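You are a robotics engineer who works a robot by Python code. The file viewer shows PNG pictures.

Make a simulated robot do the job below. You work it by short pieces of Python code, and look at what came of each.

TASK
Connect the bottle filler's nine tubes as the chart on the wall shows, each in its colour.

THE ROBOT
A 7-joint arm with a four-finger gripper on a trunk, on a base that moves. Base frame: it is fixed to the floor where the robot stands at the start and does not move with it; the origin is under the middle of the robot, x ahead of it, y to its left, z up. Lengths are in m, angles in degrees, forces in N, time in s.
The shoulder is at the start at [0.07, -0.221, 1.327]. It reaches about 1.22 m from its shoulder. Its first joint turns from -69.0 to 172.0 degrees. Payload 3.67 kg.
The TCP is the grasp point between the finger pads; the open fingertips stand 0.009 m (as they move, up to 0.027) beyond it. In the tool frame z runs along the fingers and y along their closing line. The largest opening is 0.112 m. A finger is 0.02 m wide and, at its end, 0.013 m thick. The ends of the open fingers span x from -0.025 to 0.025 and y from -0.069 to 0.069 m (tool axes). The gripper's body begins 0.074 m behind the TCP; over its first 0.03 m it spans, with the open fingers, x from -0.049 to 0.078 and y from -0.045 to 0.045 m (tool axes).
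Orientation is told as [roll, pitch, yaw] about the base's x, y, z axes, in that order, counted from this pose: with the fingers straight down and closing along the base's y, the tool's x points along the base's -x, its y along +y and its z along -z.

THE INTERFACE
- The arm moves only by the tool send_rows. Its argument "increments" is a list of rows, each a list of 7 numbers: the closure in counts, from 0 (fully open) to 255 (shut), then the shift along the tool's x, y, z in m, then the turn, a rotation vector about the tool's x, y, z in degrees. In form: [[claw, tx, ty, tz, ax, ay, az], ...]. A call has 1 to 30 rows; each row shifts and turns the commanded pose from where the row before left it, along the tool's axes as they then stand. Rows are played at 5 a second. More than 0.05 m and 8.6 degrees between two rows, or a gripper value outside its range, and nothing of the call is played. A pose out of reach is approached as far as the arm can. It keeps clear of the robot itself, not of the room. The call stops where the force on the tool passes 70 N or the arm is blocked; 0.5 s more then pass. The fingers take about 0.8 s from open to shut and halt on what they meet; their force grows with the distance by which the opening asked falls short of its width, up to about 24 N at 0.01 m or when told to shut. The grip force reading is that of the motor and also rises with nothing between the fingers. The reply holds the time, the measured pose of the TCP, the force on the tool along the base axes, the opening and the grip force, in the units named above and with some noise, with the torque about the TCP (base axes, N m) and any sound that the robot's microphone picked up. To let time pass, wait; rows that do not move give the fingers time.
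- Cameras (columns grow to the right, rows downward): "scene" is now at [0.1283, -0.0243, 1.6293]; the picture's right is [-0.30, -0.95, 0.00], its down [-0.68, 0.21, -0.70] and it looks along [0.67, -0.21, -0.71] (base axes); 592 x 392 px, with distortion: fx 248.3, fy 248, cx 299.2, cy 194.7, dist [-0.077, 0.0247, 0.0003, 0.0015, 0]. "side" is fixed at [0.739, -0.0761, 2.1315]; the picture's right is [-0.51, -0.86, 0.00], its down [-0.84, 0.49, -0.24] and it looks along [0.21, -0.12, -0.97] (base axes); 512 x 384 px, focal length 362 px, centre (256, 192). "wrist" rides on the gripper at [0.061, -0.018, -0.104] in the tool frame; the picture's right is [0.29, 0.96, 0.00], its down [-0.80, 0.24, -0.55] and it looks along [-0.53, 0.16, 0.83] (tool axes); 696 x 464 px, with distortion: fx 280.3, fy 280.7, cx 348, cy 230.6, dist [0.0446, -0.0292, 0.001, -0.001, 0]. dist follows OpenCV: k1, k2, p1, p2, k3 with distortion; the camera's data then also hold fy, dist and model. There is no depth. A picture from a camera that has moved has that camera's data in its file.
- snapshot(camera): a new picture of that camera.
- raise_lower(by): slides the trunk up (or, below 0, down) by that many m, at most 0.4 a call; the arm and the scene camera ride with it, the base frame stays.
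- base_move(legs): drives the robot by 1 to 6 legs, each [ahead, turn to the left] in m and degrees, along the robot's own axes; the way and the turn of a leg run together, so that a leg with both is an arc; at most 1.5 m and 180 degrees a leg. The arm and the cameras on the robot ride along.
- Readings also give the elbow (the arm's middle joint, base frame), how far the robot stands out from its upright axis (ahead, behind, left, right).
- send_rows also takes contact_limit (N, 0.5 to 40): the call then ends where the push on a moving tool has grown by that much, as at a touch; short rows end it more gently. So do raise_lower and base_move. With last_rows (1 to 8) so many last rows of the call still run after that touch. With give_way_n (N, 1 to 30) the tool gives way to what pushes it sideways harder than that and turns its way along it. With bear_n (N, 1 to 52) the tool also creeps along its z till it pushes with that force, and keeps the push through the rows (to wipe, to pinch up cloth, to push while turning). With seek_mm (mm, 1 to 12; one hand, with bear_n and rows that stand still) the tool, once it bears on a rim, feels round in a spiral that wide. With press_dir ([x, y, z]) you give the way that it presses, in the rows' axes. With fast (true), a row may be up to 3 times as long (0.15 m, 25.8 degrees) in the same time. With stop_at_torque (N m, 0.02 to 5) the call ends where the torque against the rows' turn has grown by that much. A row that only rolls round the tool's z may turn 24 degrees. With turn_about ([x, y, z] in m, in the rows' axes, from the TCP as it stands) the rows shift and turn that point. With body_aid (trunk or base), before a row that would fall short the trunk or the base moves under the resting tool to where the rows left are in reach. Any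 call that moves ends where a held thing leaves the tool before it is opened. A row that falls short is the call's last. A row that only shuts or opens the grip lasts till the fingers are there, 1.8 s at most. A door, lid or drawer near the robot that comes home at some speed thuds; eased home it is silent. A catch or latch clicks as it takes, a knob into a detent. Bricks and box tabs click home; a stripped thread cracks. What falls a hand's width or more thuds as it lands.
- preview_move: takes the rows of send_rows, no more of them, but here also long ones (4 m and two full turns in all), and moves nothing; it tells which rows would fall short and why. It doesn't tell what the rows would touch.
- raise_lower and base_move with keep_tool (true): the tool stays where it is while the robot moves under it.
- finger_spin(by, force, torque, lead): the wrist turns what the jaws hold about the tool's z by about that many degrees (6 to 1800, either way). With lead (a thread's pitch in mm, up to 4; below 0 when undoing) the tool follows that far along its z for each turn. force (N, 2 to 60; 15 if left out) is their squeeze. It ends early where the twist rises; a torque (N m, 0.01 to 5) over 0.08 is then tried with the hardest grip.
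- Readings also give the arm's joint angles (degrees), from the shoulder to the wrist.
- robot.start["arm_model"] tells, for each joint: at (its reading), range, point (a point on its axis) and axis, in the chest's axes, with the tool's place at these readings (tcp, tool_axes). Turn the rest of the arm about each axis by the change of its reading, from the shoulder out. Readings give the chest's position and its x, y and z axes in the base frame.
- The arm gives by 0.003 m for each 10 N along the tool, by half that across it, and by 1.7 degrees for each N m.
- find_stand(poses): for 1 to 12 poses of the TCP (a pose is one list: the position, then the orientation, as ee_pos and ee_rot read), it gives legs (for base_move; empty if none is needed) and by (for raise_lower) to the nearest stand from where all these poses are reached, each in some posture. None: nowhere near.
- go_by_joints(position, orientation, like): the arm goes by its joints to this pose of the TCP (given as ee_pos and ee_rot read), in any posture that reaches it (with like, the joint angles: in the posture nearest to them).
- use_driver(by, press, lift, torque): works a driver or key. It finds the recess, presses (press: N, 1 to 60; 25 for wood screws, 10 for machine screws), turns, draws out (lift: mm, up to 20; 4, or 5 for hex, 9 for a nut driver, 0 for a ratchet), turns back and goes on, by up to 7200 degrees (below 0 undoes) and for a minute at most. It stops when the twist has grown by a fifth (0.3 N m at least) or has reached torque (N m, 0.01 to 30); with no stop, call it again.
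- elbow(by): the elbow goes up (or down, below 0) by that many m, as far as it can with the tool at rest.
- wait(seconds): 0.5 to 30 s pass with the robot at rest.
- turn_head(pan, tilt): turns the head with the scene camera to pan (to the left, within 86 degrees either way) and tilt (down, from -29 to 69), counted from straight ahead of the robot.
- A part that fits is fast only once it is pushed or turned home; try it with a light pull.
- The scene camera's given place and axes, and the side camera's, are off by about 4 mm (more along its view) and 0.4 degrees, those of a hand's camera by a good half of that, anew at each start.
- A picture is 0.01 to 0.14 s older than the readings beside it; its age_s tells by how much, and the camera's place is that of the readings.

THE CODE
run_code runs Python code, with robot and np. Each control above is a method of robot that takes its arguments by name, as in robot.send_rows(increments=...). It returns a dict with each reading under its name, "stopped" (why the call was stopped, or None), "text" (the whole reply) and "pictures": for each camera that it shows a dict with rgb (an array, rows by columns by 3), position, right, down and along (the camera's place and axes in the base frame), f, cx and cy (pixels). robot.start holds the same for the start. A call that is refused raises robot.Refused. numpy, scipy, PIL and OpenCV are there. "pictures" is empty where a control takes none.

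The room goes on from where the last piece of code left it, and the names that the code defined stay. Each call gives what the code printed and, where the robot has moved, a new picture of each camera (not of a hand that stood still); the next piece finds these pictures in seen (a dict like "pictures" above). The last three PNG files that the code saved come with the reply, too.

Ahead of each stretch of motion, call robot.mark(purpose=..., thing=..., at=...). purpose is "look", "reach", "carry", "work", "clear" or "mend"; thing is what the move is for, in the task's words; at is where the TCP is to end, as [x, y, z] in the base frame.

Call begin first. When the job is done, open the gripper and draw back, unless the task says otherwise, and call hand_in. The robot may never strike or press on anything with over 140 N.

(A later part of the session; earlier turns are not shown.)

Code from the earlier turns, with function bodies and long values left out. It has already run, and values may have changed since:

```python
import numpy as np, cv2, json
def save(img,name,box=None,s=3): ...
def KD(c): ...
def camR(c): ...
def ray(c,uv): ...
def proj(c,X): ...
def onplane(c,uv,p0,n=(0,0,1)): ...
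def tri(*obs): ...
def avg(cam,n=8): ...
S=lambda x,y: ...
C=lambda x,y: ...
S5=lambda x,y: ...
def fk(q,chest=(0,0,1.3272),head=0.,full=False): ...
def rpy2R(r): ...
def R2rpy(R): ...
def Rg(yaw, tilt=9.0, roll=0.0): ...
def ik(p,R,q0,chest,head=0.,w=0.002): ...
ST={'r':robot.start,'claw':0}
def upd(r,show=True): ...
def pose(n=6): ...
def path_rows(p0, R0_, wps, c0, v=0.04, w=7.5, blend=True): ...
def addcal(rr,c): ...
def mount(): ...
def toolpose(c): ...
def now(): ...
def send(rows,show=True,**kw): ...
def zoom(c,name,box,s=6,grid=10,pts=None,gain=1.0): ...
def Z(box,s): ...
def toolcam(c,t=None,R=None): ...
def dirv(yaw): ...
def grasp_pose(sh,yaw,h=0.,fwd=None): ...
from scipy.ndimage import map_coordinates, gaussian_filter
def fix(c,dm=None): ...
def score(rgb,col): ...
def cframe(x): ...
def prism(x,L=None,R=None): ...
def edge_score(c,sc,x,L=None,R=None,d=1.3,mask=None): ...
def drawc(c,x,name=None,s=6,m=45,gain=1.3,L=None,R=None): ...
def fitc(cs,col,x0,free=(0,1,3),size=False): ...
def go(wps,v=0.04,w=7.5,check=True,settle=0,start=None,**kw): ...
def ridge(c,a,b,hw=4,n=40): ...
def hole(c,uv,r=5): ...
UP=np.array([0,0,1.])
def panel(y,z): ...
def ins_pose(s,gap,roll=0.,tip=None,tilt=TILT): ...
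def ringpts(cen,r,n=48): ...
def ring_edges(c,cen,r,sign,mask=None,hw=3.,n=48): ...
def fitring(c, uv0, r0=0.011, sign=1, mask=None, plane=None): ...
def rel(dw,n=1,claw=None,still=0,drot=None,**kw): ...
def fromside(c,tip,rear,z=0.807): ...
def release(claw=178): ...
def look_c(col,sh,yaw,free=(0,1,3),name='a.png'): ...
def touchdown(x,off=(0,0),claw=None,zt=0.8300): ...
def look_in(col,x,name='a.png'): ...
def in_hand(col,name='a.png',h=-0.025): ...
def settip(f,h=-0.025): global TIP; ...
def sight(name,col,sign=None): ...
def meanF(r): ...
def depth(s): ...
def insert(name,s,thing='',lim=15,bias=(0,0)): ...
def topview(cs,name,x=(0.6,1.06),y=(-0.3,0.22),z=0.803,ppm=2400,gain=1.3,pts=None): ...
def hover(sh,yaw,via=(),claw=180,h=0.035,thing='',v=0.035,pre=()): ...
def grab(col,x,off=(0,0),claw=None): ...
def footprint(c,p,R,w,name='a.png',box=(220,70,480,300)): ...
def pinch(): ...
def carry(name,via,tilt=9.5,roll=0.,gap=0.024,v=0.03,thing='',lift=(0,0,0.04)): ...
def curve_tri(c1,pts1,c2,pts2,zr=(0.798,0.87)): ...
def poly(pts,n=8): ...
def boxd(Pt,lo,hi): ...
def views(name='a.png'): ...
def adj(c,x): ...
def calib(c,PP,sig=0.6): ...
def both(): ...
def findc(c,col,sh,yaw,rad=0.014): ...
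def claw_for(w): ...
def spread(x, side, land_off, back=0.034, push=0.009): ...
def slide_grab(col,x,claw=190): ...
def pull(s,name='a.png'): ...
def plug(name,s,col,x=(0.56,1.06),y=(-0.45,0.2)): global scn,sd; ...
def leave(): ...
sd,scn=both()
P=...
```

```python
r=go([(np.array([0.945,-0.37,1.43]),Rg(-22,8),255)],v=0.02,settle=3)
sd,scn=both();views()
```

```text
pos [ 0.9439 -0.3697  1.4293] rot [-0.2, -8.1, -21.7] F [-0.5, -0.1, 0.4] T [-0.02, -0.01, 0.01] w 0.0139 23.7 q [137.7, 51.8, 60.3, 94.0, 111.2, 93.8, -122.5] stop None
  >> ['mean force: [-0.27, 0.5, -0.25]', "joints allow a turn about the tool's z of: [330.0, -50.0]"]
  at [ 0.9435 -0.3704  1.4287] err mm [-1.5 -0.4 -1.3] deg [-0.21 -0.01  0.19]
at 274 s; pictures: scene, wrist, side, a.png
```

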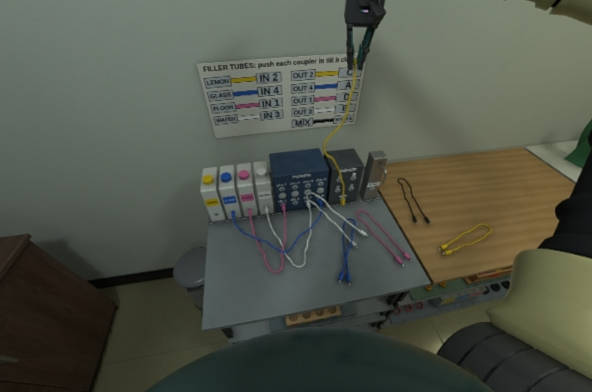

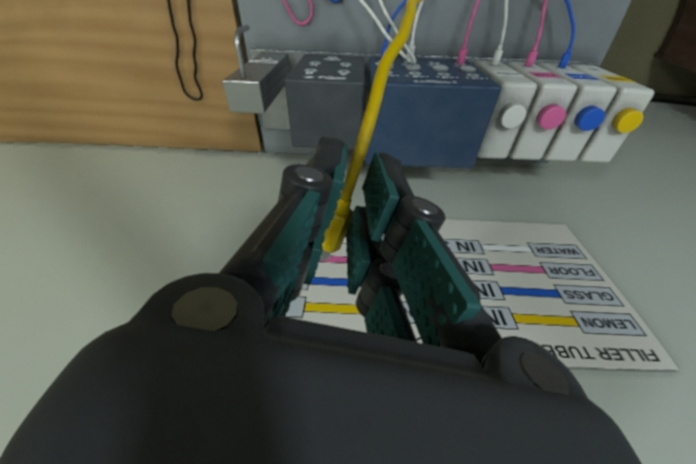

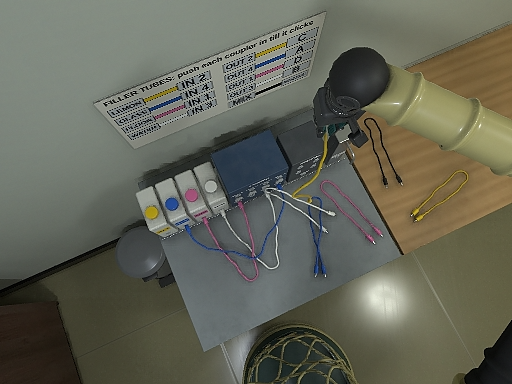

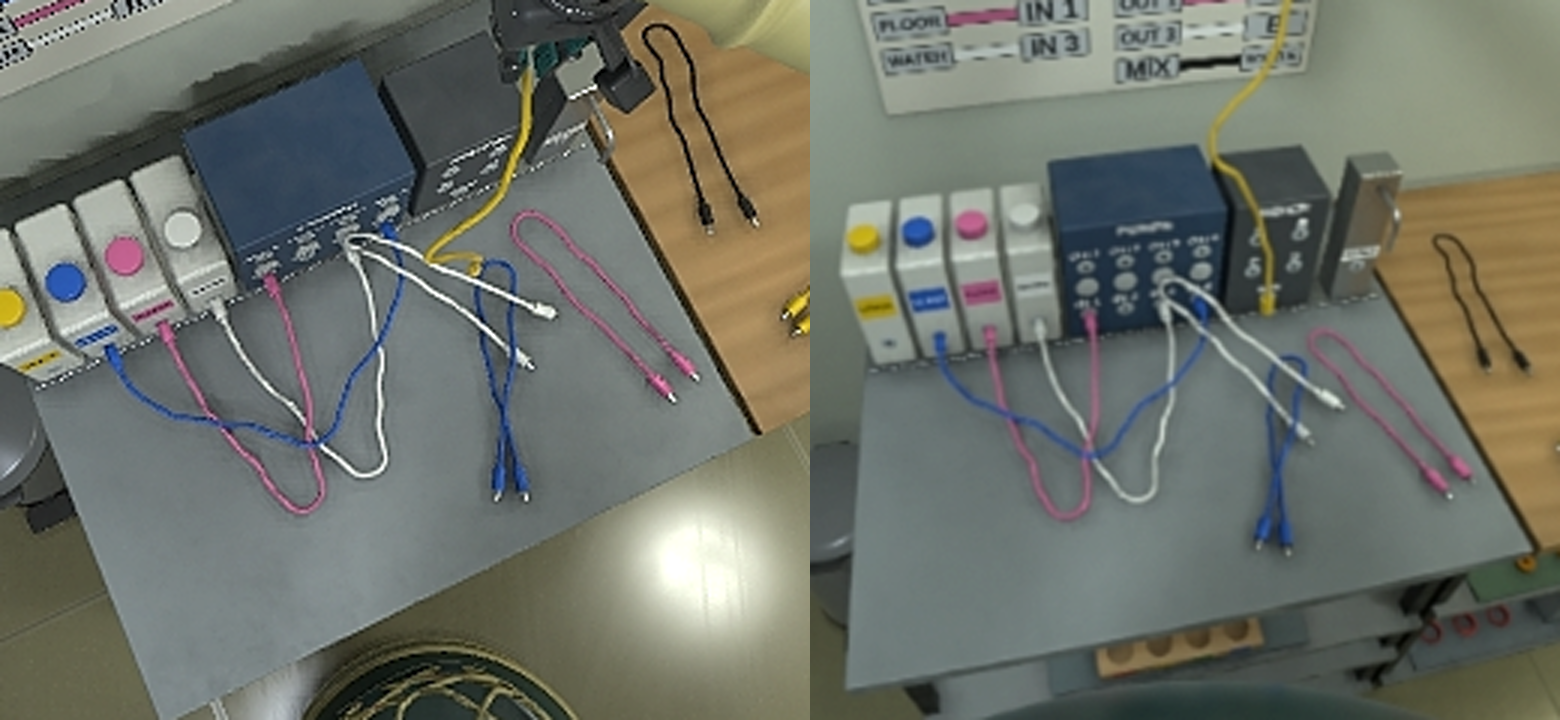

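```python
zoom(sd,'a.png',(255,170,350,290),8,gain=1.1)
zoom(scn,'b.png',(295,180,385,295),8,gain=1.2)
print(ST['r']['text'])
```

```text
clock: 272.9
ee_pos: [0.9439, -0.3697, 1.4293]
ee_rot: [-0.2, -8.1, -21.7]
contact_force: [-0.5, -0.1, 0.4]
mean force: [-0.27, 0.5, -0.25]
ft_torque: [-0.02, -0.01, 0.01]
width: 0.0139
finger_force: 23.7
joint angles: [137.7, 51.8, 60.3, 94.0, 111.2, 93.8, -122.5]
elbow: [0.5149, -0.613, 1.565]
joints allow a turn about the tool's z of: [330.0, -50.0]
trunk travel left (down, up): [-0.772, 0.068]
robot x, y, heading: [0.2012, 0.0014, -0.2]
stands out: [0.785, 0.28, 0.3, 0.706]
chest position: [0.2013, -0.0017, 1.3214]
chest axes: [[1.0, -0.0027, -0.0002], [0.0027, 1.0, 0.0004], [0.0002, -0.0004, 1.0]]
head pan, tilt: [-17.3, 45.5]
at 274 s; pictures: a.png, b.png
```

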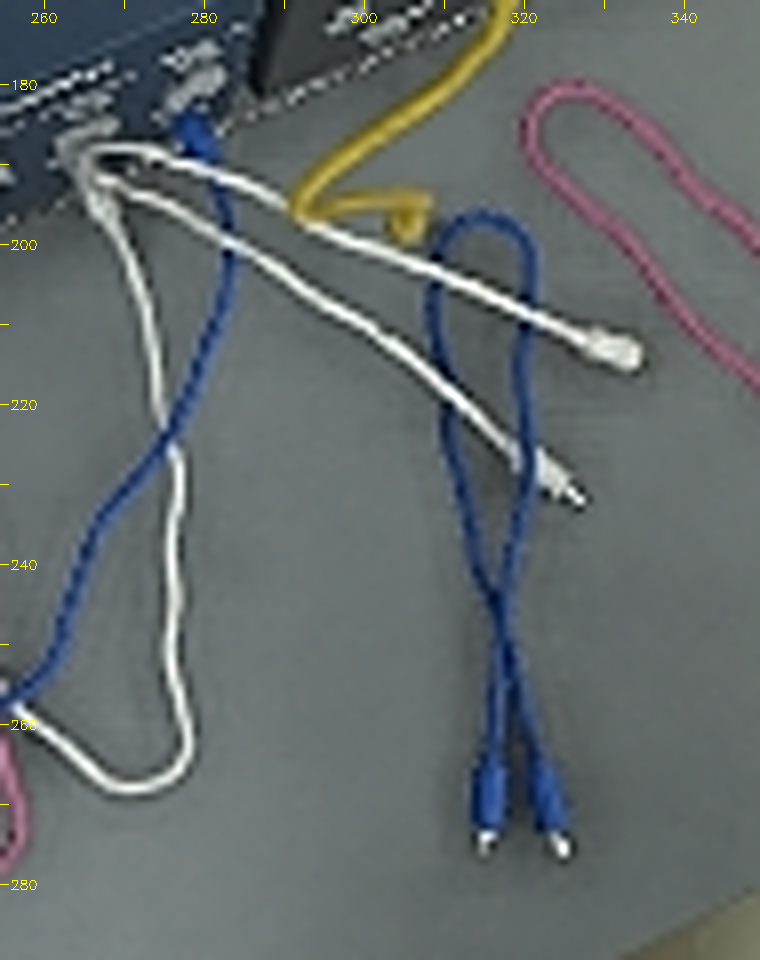

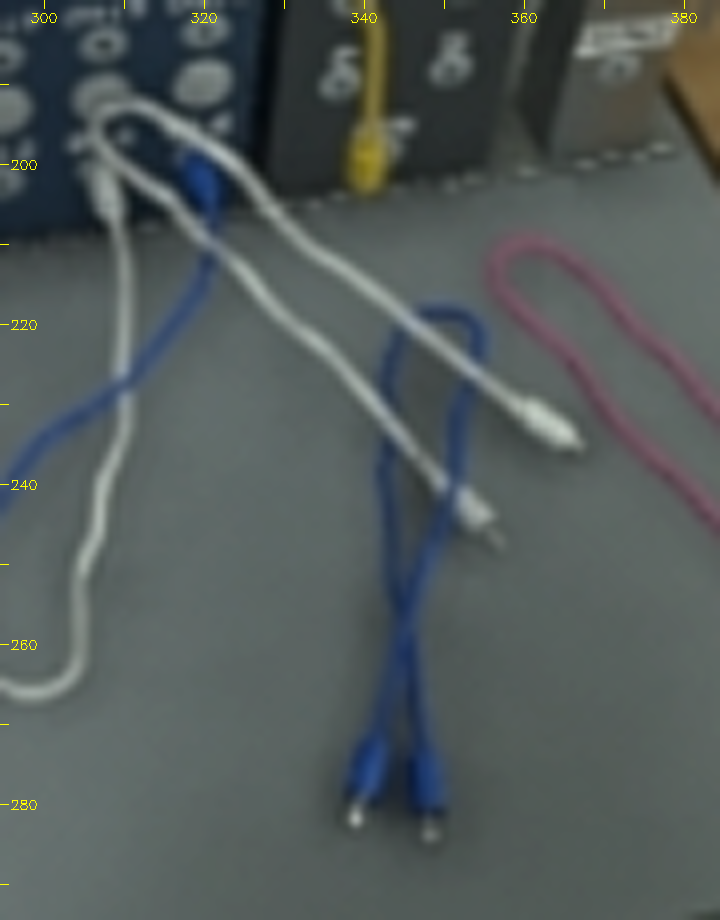

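```python
e=tri((sd,(305,197)),(scn,(340.5,201)));print(e,e[0]-now()[0])
off=e[0]-now()[0]
land=np.array([0.655,0.015,0.815])-off;print(land)
land[2]=1.276
r=carry('LEMON',via=[([0.86,-0.18,1.39],-21),([land[0],land[1],1.315],-20),(list(land),-20),([0.83,0.03,1.10],-12),([0.92,0.10,0.95],None)],thing='yellow',lift=(-0.01,0.02,0),v=0.025)
s=sight('LEMON','yellow')
sd,scn=both();topview([sd,scn],'b.png',x=(0.56,1.08),y=(-0.3,0.25),ppm=1300)
```

```text
(array([ 0.8916, -0.3649,  0.9318]), [0.0019, 0.0019]) [-0.0521  0.0057 -0.4968]
[0.7071 0.0093 1.3118]
pos [0.9649 0.1126 0.8806] rot [0.0, -9.6, -6.8] F [-0.1, -0.8, -0.5] T [0.0, 0.03, 0.03] w 0.0139 23.7 q [98.4, 6.2, 51.8, 87.5, 90.4, 52.7, -91.9] stop None
  >> ['mean force: [-0.29, 0.07, -0.81]', "joints allow a turn about the tool's z of: [260.0, -80.0]"]
  at [0.9654 0.1115 0.8788] err mm [-1.1  2.1  1.5] deg [ 0.14  0.02 -0.32]
shoulder fwd mm 39.4
LEMON seen [1.044  0.1036 0.8526] r 11.38 28 vs stored [ 3.3 -1.1] tip-socket [-25.4  -1.8   2.7]
at 286 s; pictures: scene, wrist, side, a.png, b.png
```

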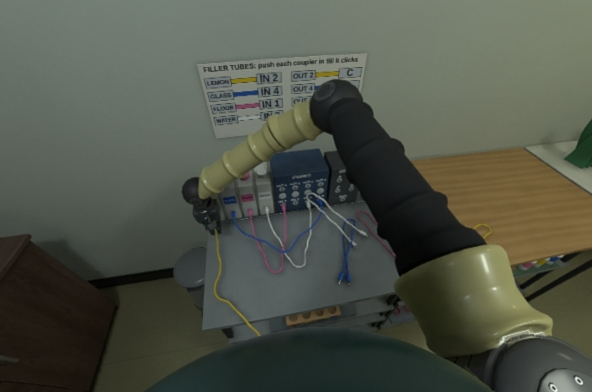

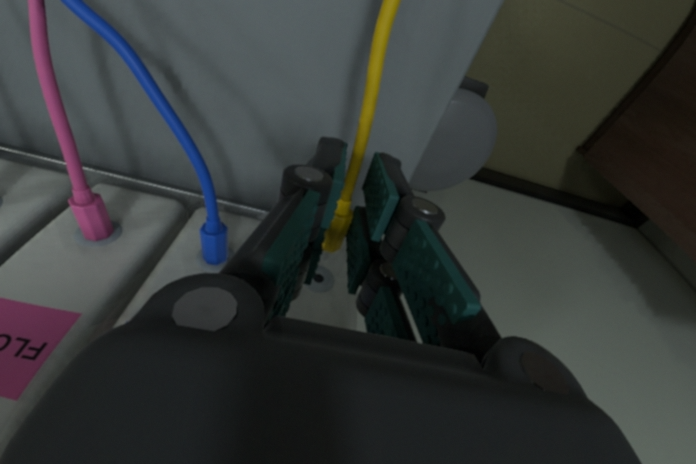

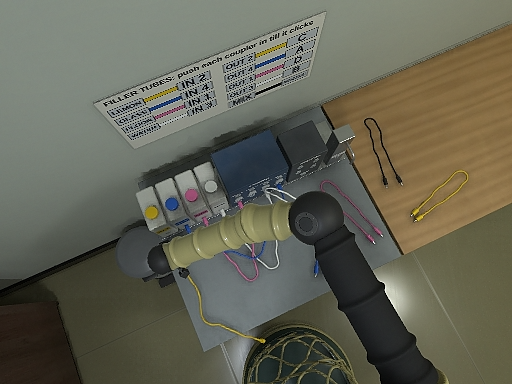

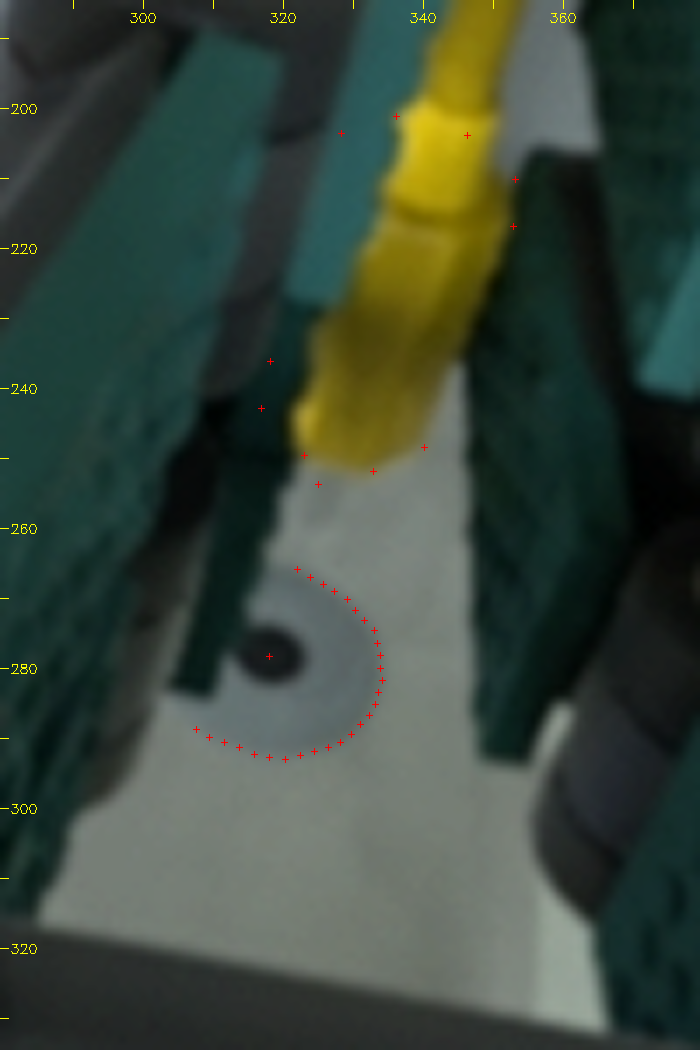

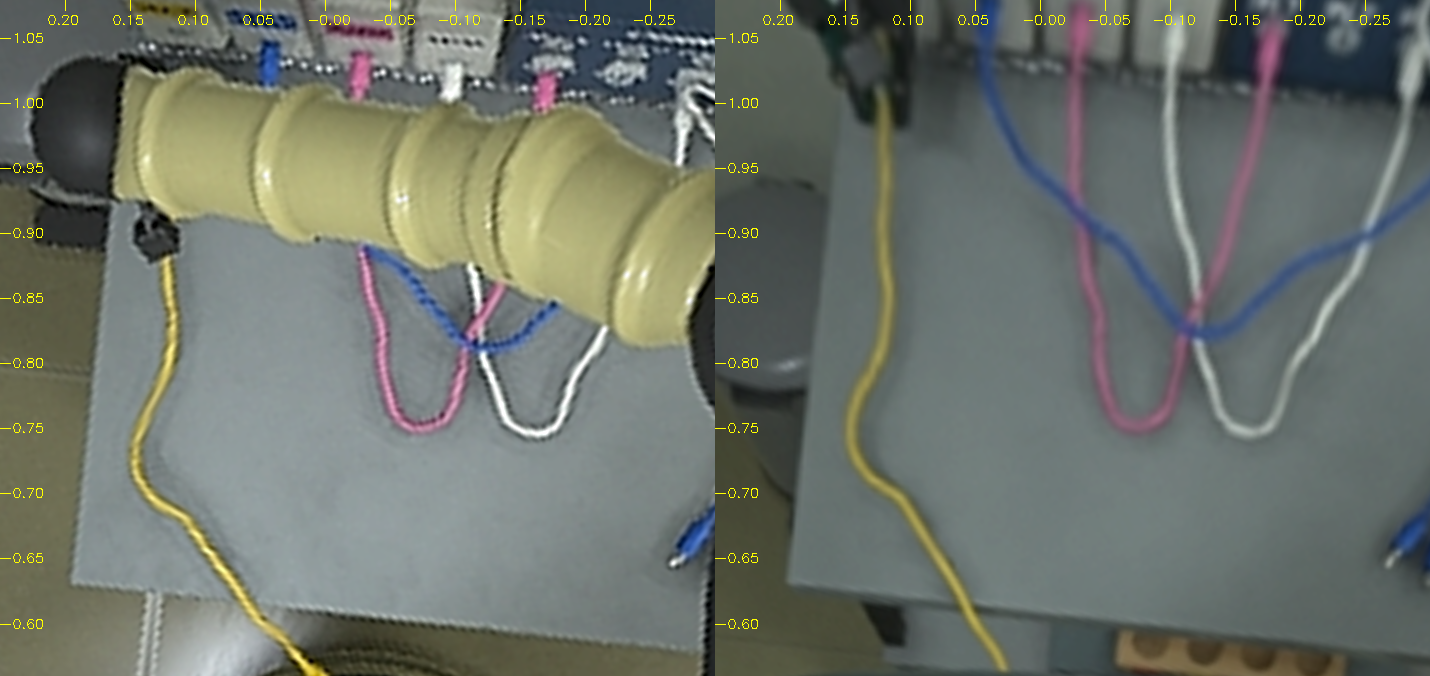

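```python
ok=plug('LEMON',s,'yellow',x=(0.48,1.08),y=(-0.3,0.25));print(ok)
```

```text
pos [1.0041 0.1087 0.8767] rot [-0.1, -8.7, -6.9] F [-13.7, 0.2, -0.9] T [0.03, 0.37, -0.04] w 0.0139 23.9 q [96.3, 5.7, 53.0, 80.6, 93.8, 54.0, -98.9] stop None
  >> ["joints allow a turn about the tool's z of: [270.0, -70.0]", 'heard: snap']
depth [13.3 -0.7  1.3]
pull [ 1.1362  0.2724 -0.3   ] depth [12.4  0.  -0.6] []
pull [ 6.6564  0.589  -1.76  ] depth [13.7  0.3  0.5] []
True
at 292 s; pictures: scene, wrist, side, a.png, b.png
```

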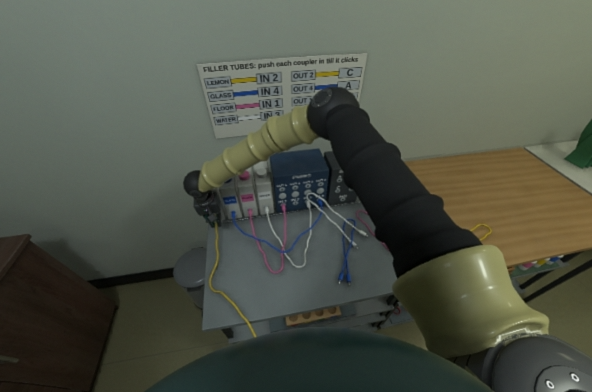

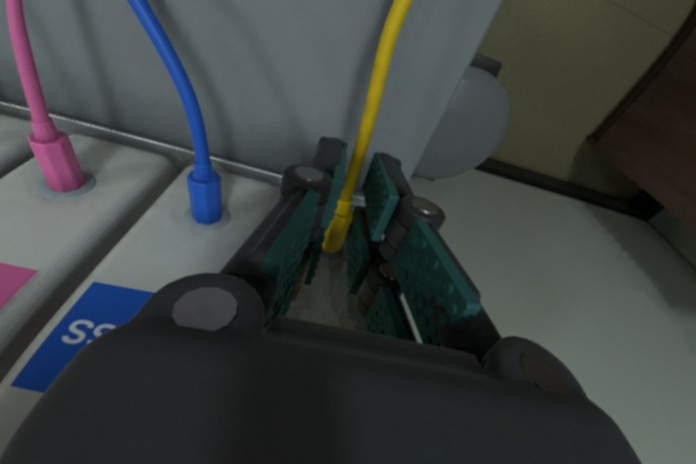

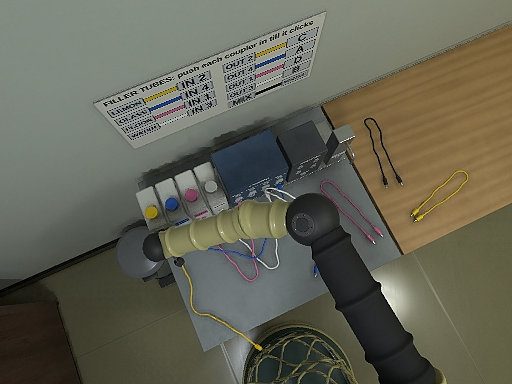

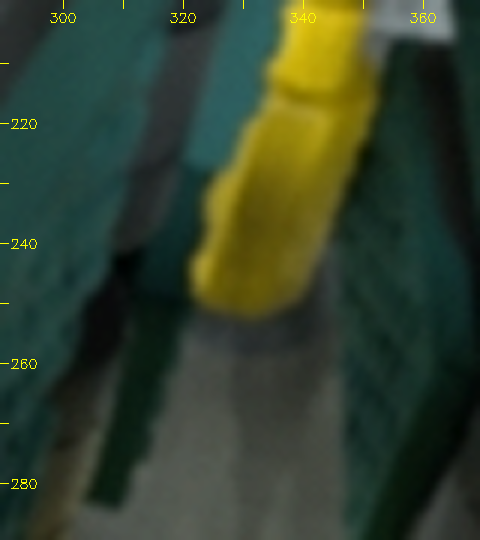

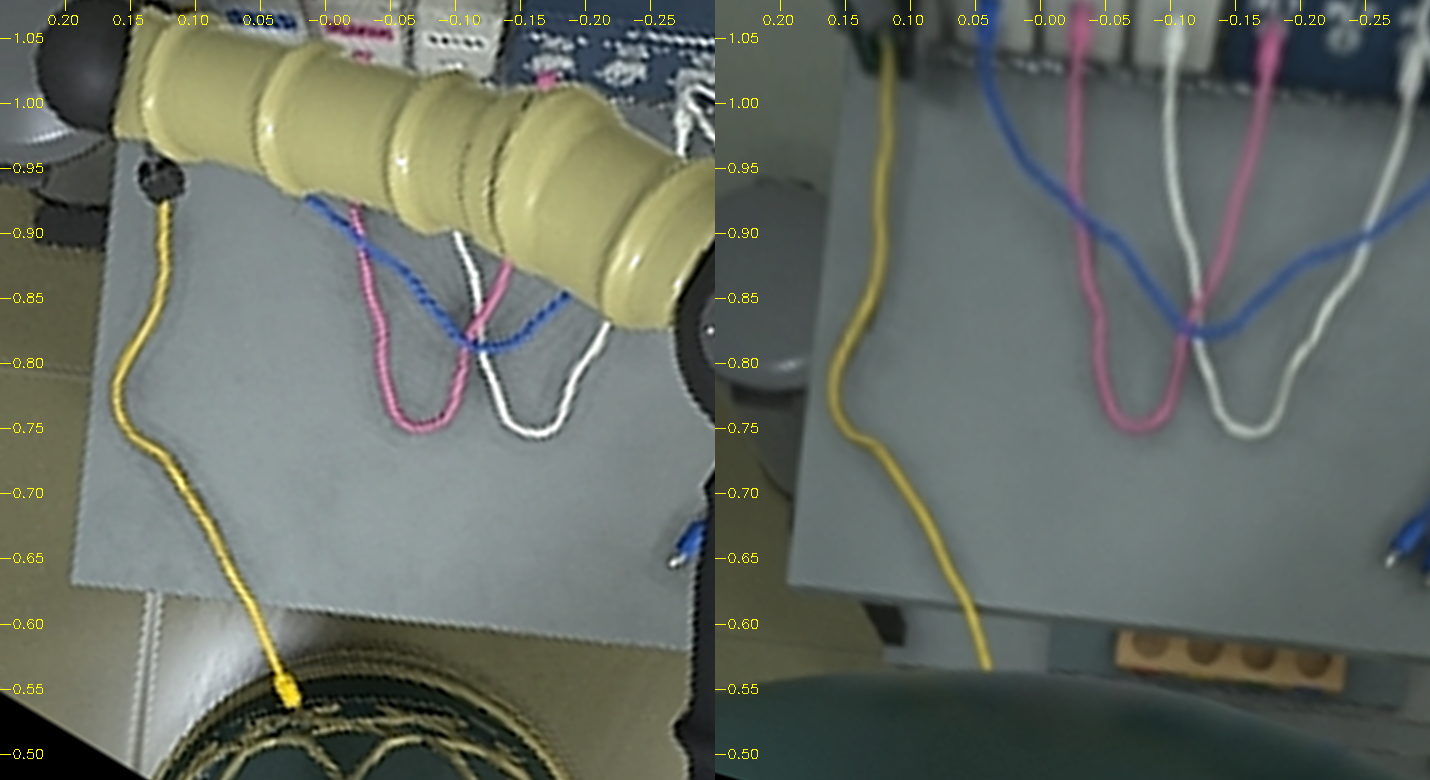

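```python
sdY=sd
pre=leave()
robot.mark(purpose='reach',thing='yellow tube coupler',at=[0.575,0.04,0.815])
r=go(pre+[(np.array([0.78,0.14,0.94]),Rg(-80,8),180),(np.array([0.61,0.135,0.885]),Rg(-150,4),176)],v=0.035,settle=3)
c1=fix(avg('wrist',4));sd,scn=both()
zoom(c1,'a.png',(330,60,630,330),4,gain=1.3)
zoom(sd,'b.png',(215,305,285,365),12)
```

```text
pos [0.6076 0.1339 0.889 ] rot [0.1, -4.3, -150.0] F [0.6, -0.4, 0.1] T [-0.01, -0.01, 0.02] w 0.0341 0.1 q [105.5, -2.6, 49.7, 121.9, 87.4, 47.4, 87.9] stop None
  >> ['mean force: [-0.29, 0.05, -0.59]', "joints allow a turn about the tool's z of: [80.0, -260.0]"]
  at [0.6058 0.1346 0.8868] err mm [-4.2 -0.4  1.8] deg [-0.42  0.29  0.07]
at 299 s; pictures: scene, wrist, side, a.png, b.png
```

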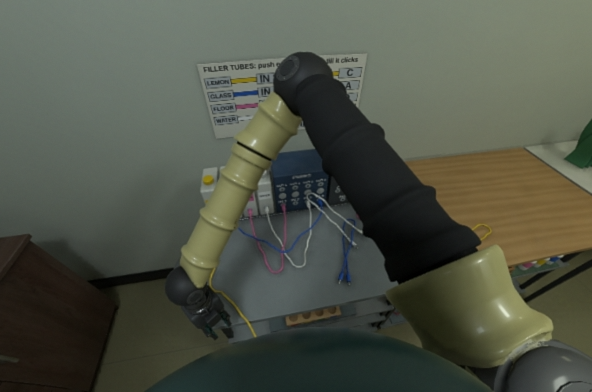

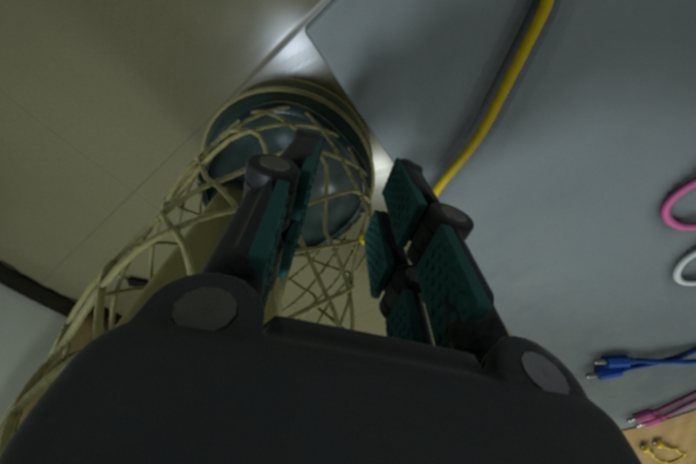

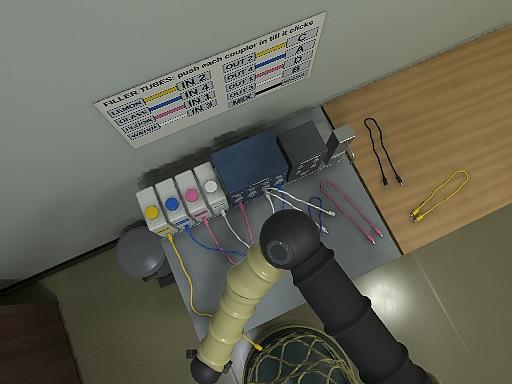

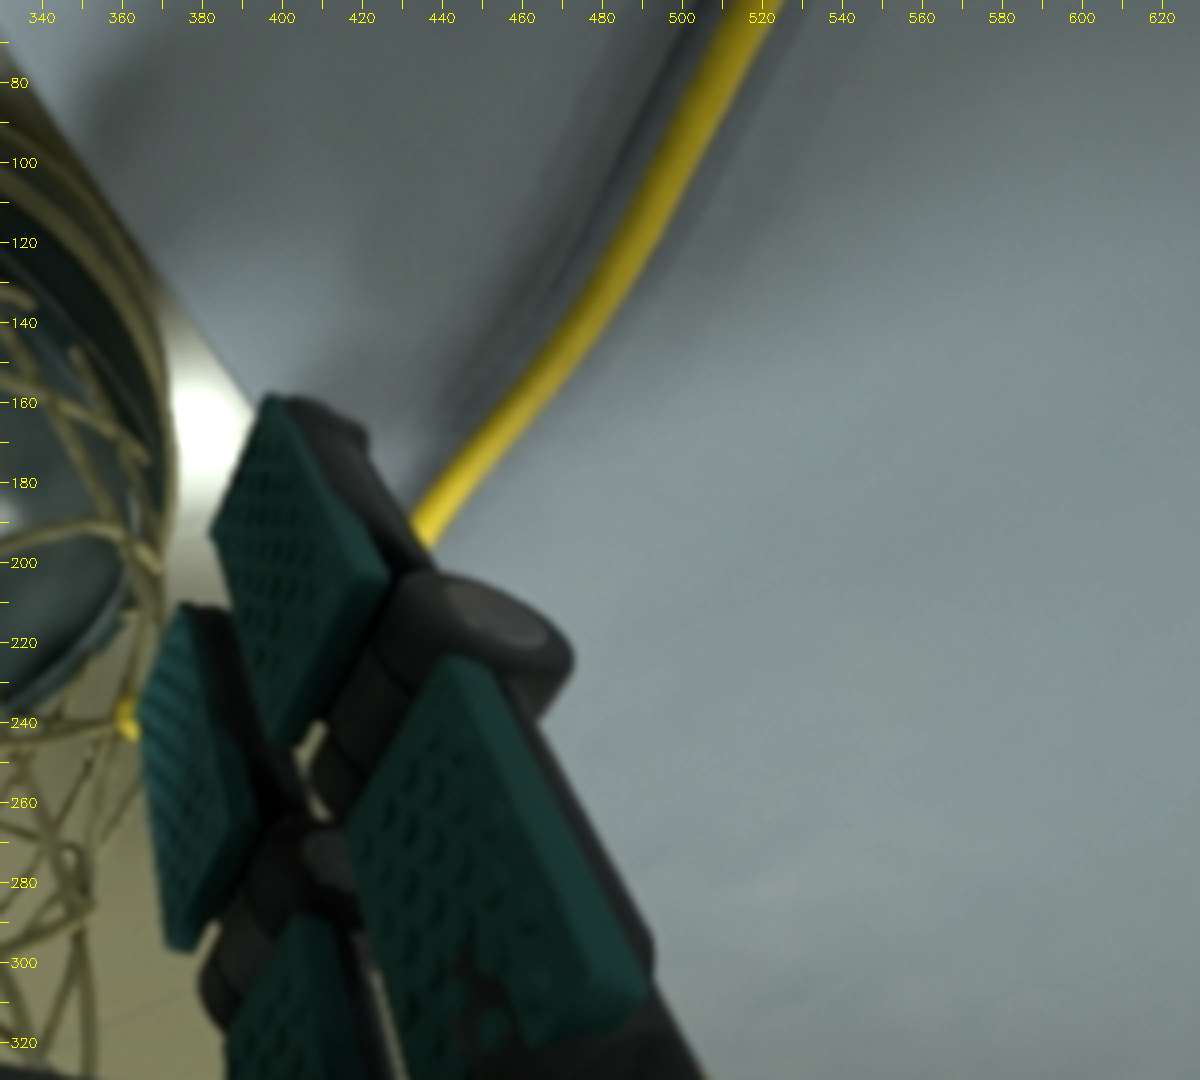

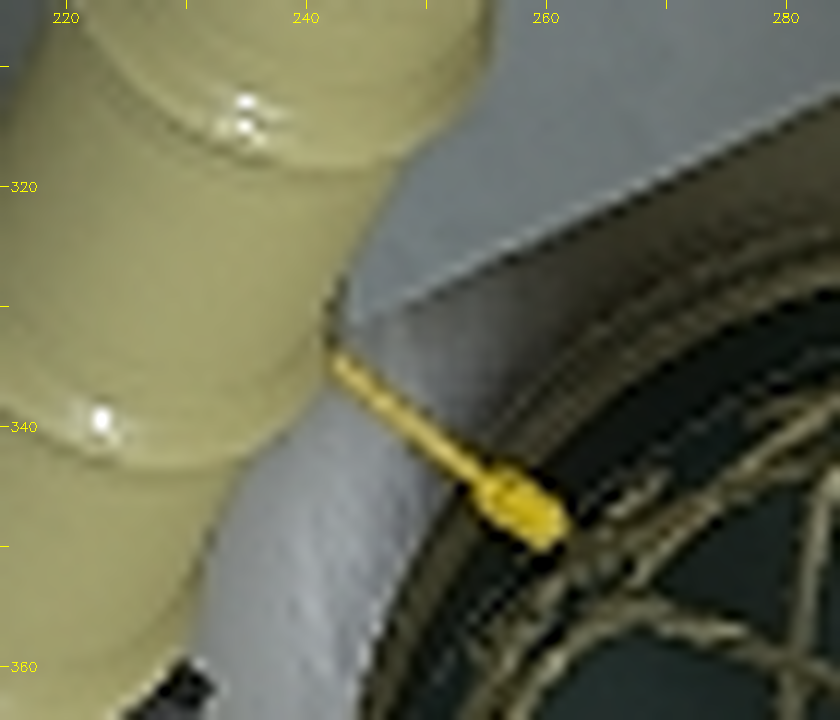

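```python
print(tri((c1,(360.5,240.5)),(sd,(260.8,349))))
for uv in [(243,335),(254,344),(260.8,349)]: print(onplane(sd,uv,0.8),onplane(sd,uv,0.77))
```

```text
(array([0.5269, 0.0293, 0.7434]), [0.0022, 0.0022])
[0.6074 0.0536 0.8   ] [0.6044 0.0565 0.77  ]
[0.563  0.0358 0.8   ] [0.559  0.0383 0.77  ]
[0.5373 0.024  0.8   ] [0.5328 0.0263 0.77  ]
at 299 s; pictures: none, as the robot has not moved
```

```python
for uv in [(436,191),(450,172),(470,148),(490,116),(515,66)]: print(uv,onplane(c1,uv,0.804),onplane(c1,uv,0.812))
sc=gaussian_filter(score(sdY['rgb'],'yellow'),0.5)
for x_ in (0.60,0.62,0.64,0.66,0.68,0.70):
    ys=np.arange(0.02,0.14,0.0005);uv=proj(sdY,np.c_[np.full(len(ys),x_),ys,np.full(len(ys),0.807)]);v=map_coordinates(sc,uv.T[::-1],order=1);w=np.clip(v-v.max()*0.6,0,None);print(x_,(w@ys/w.sum()).round(4))
```

```text
(436, 191) [0.6301 0.067  0.804 ] [0.6313 0.0722 0.812 ]
(450, 172) [0.6454 0.0735 0.804 ] [0.6459 0.0784 0.812 ]
(470, 148) [0.6638 0.0798 0.804 ] [0.6635 0.0844 0.812 ]
(490, 116) [0.6824 0.09   0.804 ] [0.6813 0.0941 0.812 ]
(515, 66) [0.7045 0.1056 0.804 ] [0.7024 0.1091 0.812 ]
0.6 0.0498
0.62 0.0592
0.64 0.0709
0.66 0.0806
0.68 0.0917
0.7 0.104
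at 299 s; pictures: none, as the robot has not moved
```

```python
robot.mark(purpose='mend',thing='yellow tube, its end hanging over the bench edge',at=[0.653,0.078,0.830])
Rp=Rg(-153,4)
r=go([(np.array([0.648,0.085,0.862]),Rp,185),(np.array([0.653,0.0785,0.840]),Rp,185)],v=0.025,settle=1)
c=fix(avg('wrist',3));p0,R_=now()
zoom(c,'a.png',(240,90,460,320),4,pts=proj(c,[p0+R_@np.array([x_,0,0.034]) for x_ in(-.025,0,.025)]),gain=1.4)
```

```text
pos [0.6549 0.0769 0.8398] rot [-0.3, -3.9, -153.0] F [-0.4, 0.3, 0.4] T [0.01, -0.02, -0.02] w 0.0313 0.1 q [102.8, 2.9, 43.3, 119.7, 82.6, 44.0, 85.6] stop None
  >> ["joints allow a turn about the tool's z of: [90.0, -260.0]"]
  at [0.6546 0.0767 0.8394] err mm [ 1.6 -1.8 -0.6] deg [0.23 0.01 0.03]
at 300 s; pictures: scene, wrist, side, a.png
```

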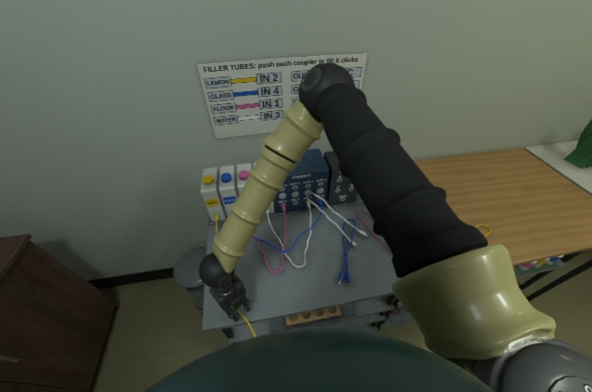

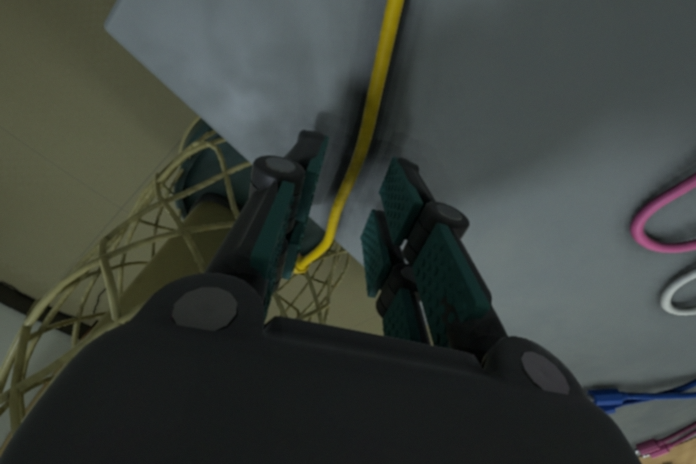

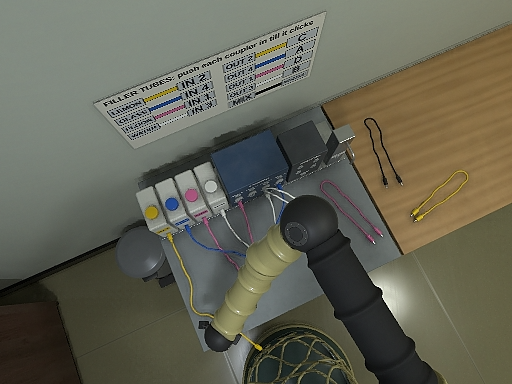

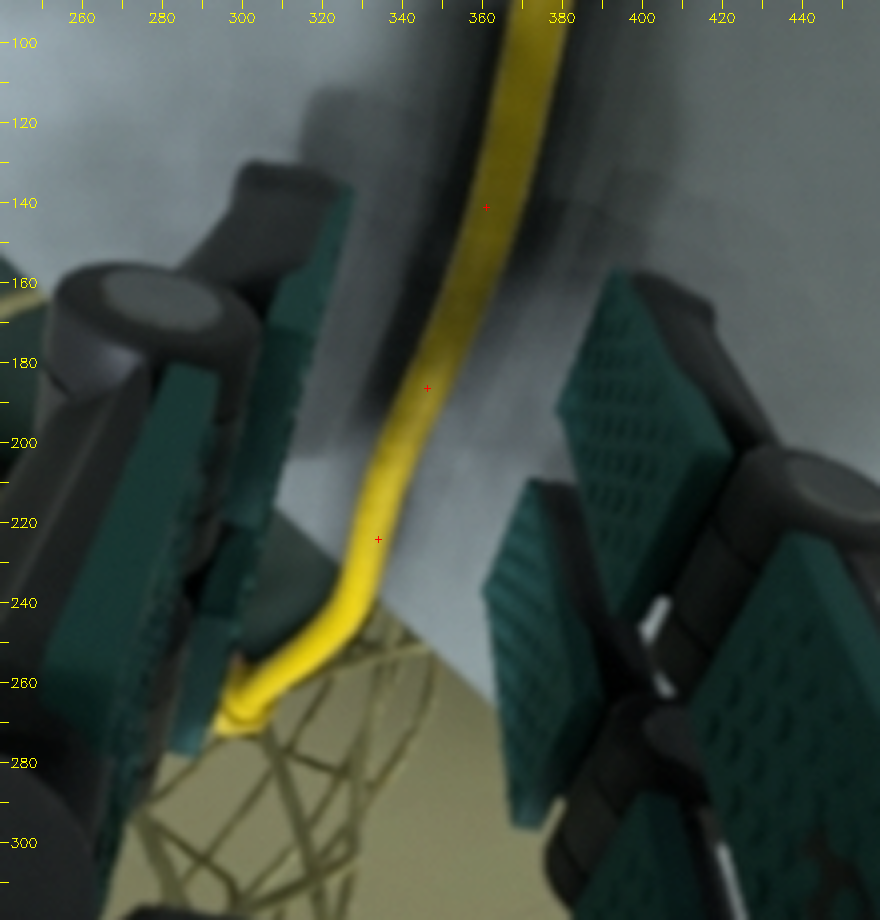

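```python
pinch()
p0,R_=now()
r=go([(np.array([0.66,0.08,0.93]),Rg(-150,10),255),(np.array([0.715,0.02,0.925]),Rg(-120,10),255),(np.array([0.735,0.025,0.87]),Rg(-115,8),255),(np.array([0.742,0.038,0.836]),Rg(-115,8),255)],v=0.02,settle=1)
sd,scn=both();topview([sd,scn],'b.png',x=(0.52,1.08),y=(-0.3,0.27),ppm=1300)
```

```text
pos [0.6559 0.0783 0.8292] rot [-0.2, -3.9, -153.0] F [0.5, 0.5, 0.9] T [-0.02, -0.04, -0.01] w 0.0307 0.1 q [101.7, 2.3, 42.8, 118.7, 81.8, 43.7, 86.0] stop None
  >> ["joints allow a turn about the tool's z of: [90.0, -260.0]"]
  at [0.6553 0.0794 0.8288] err mm [0.7 2.7 2.3] deg [-0.07 -0.01 -0.  ]
pos [0.6554 0.0783 0.8289] rot [-0.1, -3.8, -152.9] F [0.8, 0.3, -0.1] T [-0.02, -0.01, 0.02] w 0.0056 23.4 q [101.7, 2.3, 42.8, 118.8, 81.7, 43.7, 86.1] stop None
  >> ['mean force: [0.1, 0.14, 0.21]', "joints allow a turn about the tool's z of: [90.0, -260.0]"]
pos [0.7427 0.0374 0.8359] rot [0.0, -7.8, -115.1] F [-0.9, 0.2, 0.5] T [-0.01, 0.03, 0.01] w 0.0056 23.5 q [101.6, 7.6, 43.4, 111.4, 90.5, 50.6, 32.1] stop None
  >> ["joints allow a turn about the tool's z of: [140.0, -200.0]"]
  at [0.7425 0.0351 0.8347] err mm [ 0.5 -2.9 -1.3] deg [ 0.08 -0.02 -0.18]
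at 306 s; pictures: scene, wrist, side, b.png
```

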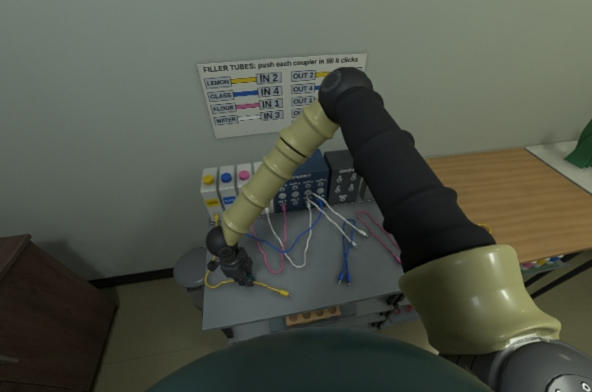

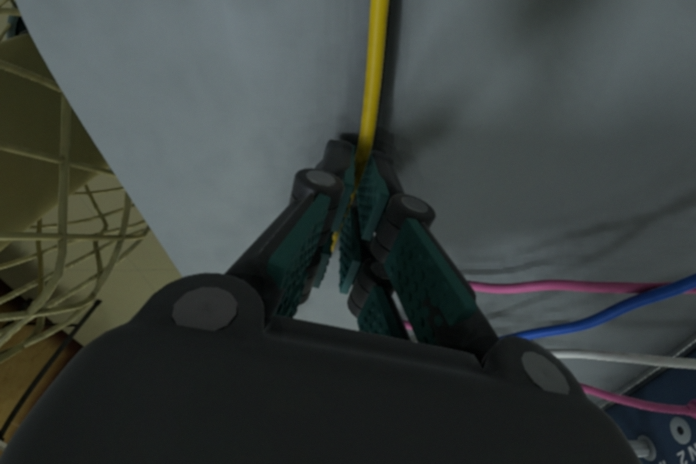

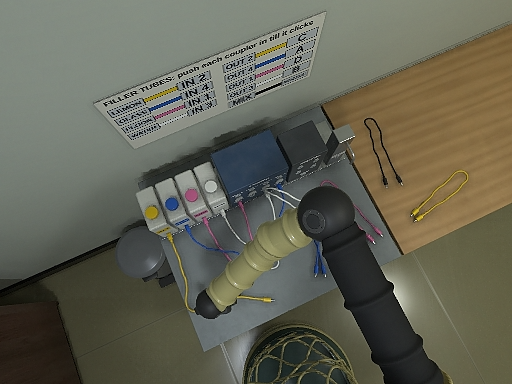

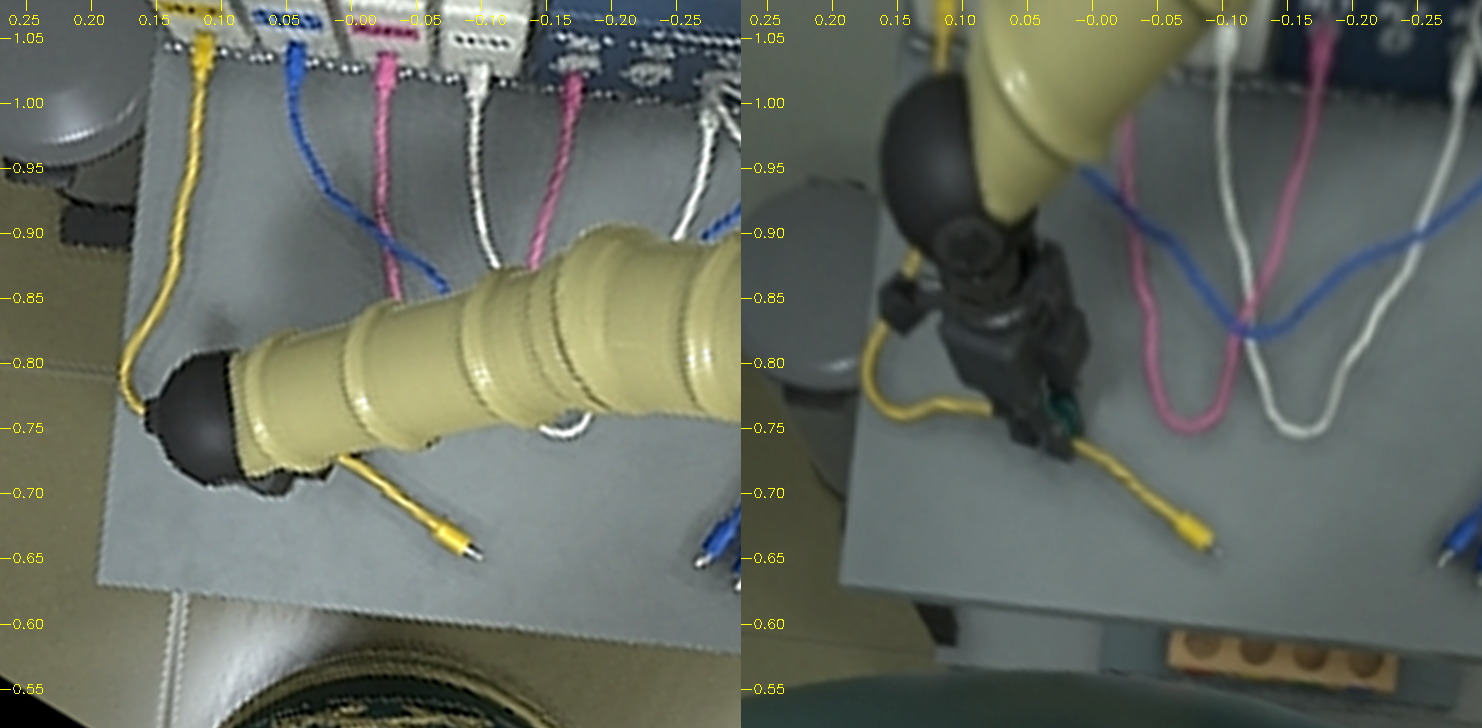

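```python
sh,yaw=findc(sd,'yellow',(0.658,-0.088),-125,0.008);print(sh,yaw)
r=send([[180,0,0,0,0,0,0]],show=False);p0,R_=now()
r=hover(sh,yaw,pre=[(p0+UP*0.025+dirv(-120)*0.01,R_,180)],thing='yellow',v=0.025)
x,c=look_c('yellow',sh,yaw)
```

```text
[ 0.656 -0.09   0.809] -133
pos [ 0.6819 -0.0605  0.8653] rot [-0.2, -7.5, -133.0] F [-0.5, 0.2, 0.9] T [-0.03, 0.0, 0.04] w 0.0325 0.1 q [106.6, 17.8, 38.6, 125.3, 83.7, 47.7, 53.2] stop None
  >> ['mean force: [-0.15, -0.42, 0.01]', "joints allow a turn about the tool's z of: [120.0, -220.0]"]
  at [ 0.6813 -0.0602  0.8653] err mm [-1.3  1.3  0.1] deg [ 0.39 -0.32 -0.12]
fit [   0.665    -0.089     0.8062 -126.4385    0.        0.    ] 0.501 free [   0.6636   -0.0914    0.8021 -126.7199    0.        2.4201] 0.516
at 309 s; pictures: scene, wrist, side, a.png
```

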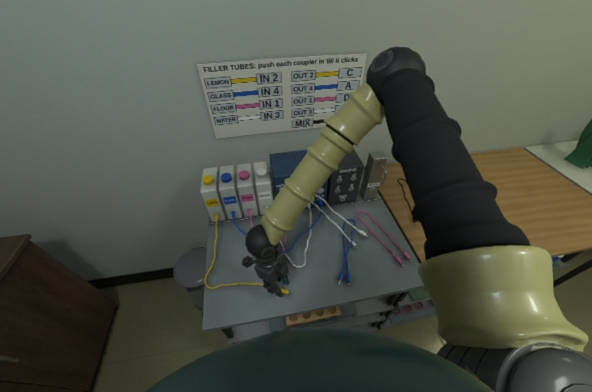

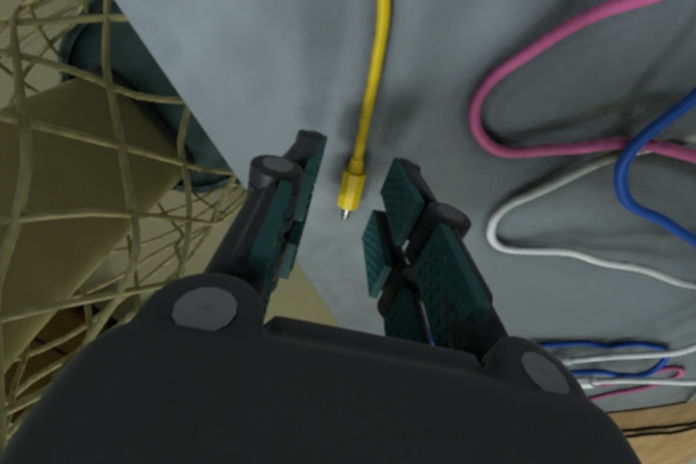

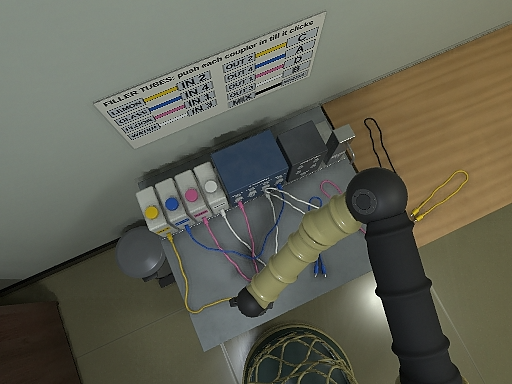

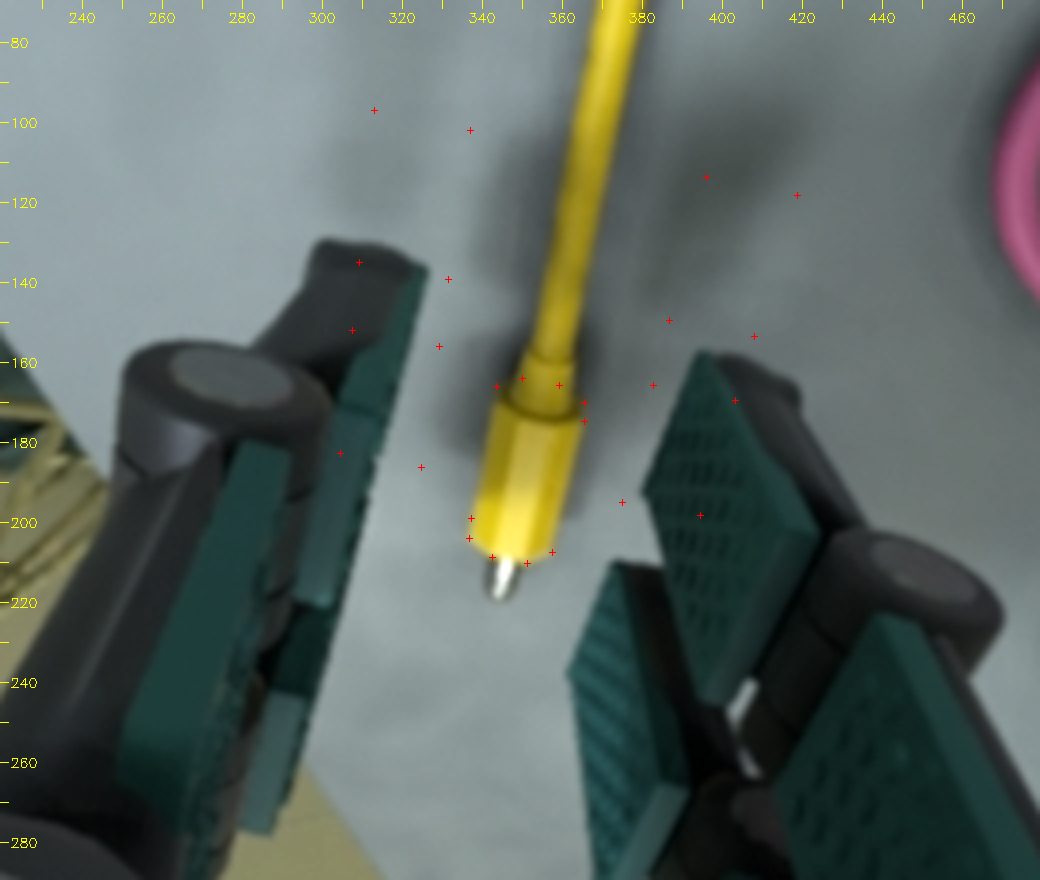

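```python
print('white bend',tri((sd,(265,189.5)),(scn,(307,195.5))))
f,w,c=grab('yellow',x)
assert 0.0135<w<0.0146 and 0.034<f<0.043
r=carry('IN2',via=[([0.72,-0.08,0.97],-95),([0.80,-0.15,1.0],-40),([0.885,-0.205,0.94],None)],thing='yellow')
s=sight('IN2','yellow')
```

```text
white bend (array([ 0.9915, -0.2668,  0.8961]), [0.0014, 0.0014])
  at [ 0.6892 -0.0579  0.8366] err mm [ 1.  -0.3 -0.4] deg [-0.06  0.09 -0.08]
pos [ 0.6881 -0.0574  0.8313] rot [0.0, -7.8, -126.4] F [0.0, 0.0, 1.3] T [-0.02, -0.02, 0.02] w 0.0325 0.0 q [103.6, 15.6, 37.2, 122.1, 81.5, 46.9, 47.8] stop stopped in row 8: the force on the tool changed by as much as was asked; the commanded pose now lies on the row's line, as far along as the tool got
  >> ["joints allow a turn about the tool's z of: [130.0, -220.0]", "stopped in row 8: the force on the tool changed by as much as was asked; the commanded pose now lies on the row's line, as far along as the tool got"]
  at [ 0.6902 -0.0579  0.829 ] err mm [ 2.  -0.3  4. ] deg [ 0.   -0.01 -0.08]
width 0.0141 23.6 z 0.8290415533189214 0.8314
shoulder fwd mm 40.2
pos [ 0.9277 -0.2107  0.8775] rot [0.2, -9.6, -6.7] F [-0.2, 0.3, 0.5] T [0.0, 0.01, -0.04] w 0.0141 24.1 q [110.9, 30.1, 31.5, 105.8, 84.7, 37.6, -100.4] stop None
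  >> ['mean force: [0.6, -0.2, -0.17]', "joints allow a turn about the tool's z of: [280.0, -70.0]"]
  at [ 0.9287 -0.2105  0.8769] err mm [-0.5  1.2 -0.7] deg [ 0.33 -0.19 -0.17]
shoulder fwd mm 38.6
IN2 seen [ 1.0066 -0.2199  0.854 ] r 11.4 28 vs stored [ 0.9 -0. ] tip-socket [-24.5   0.2  -0.5]
at 318 s; pictures: scene, wrist, side, g.png, a.png
```

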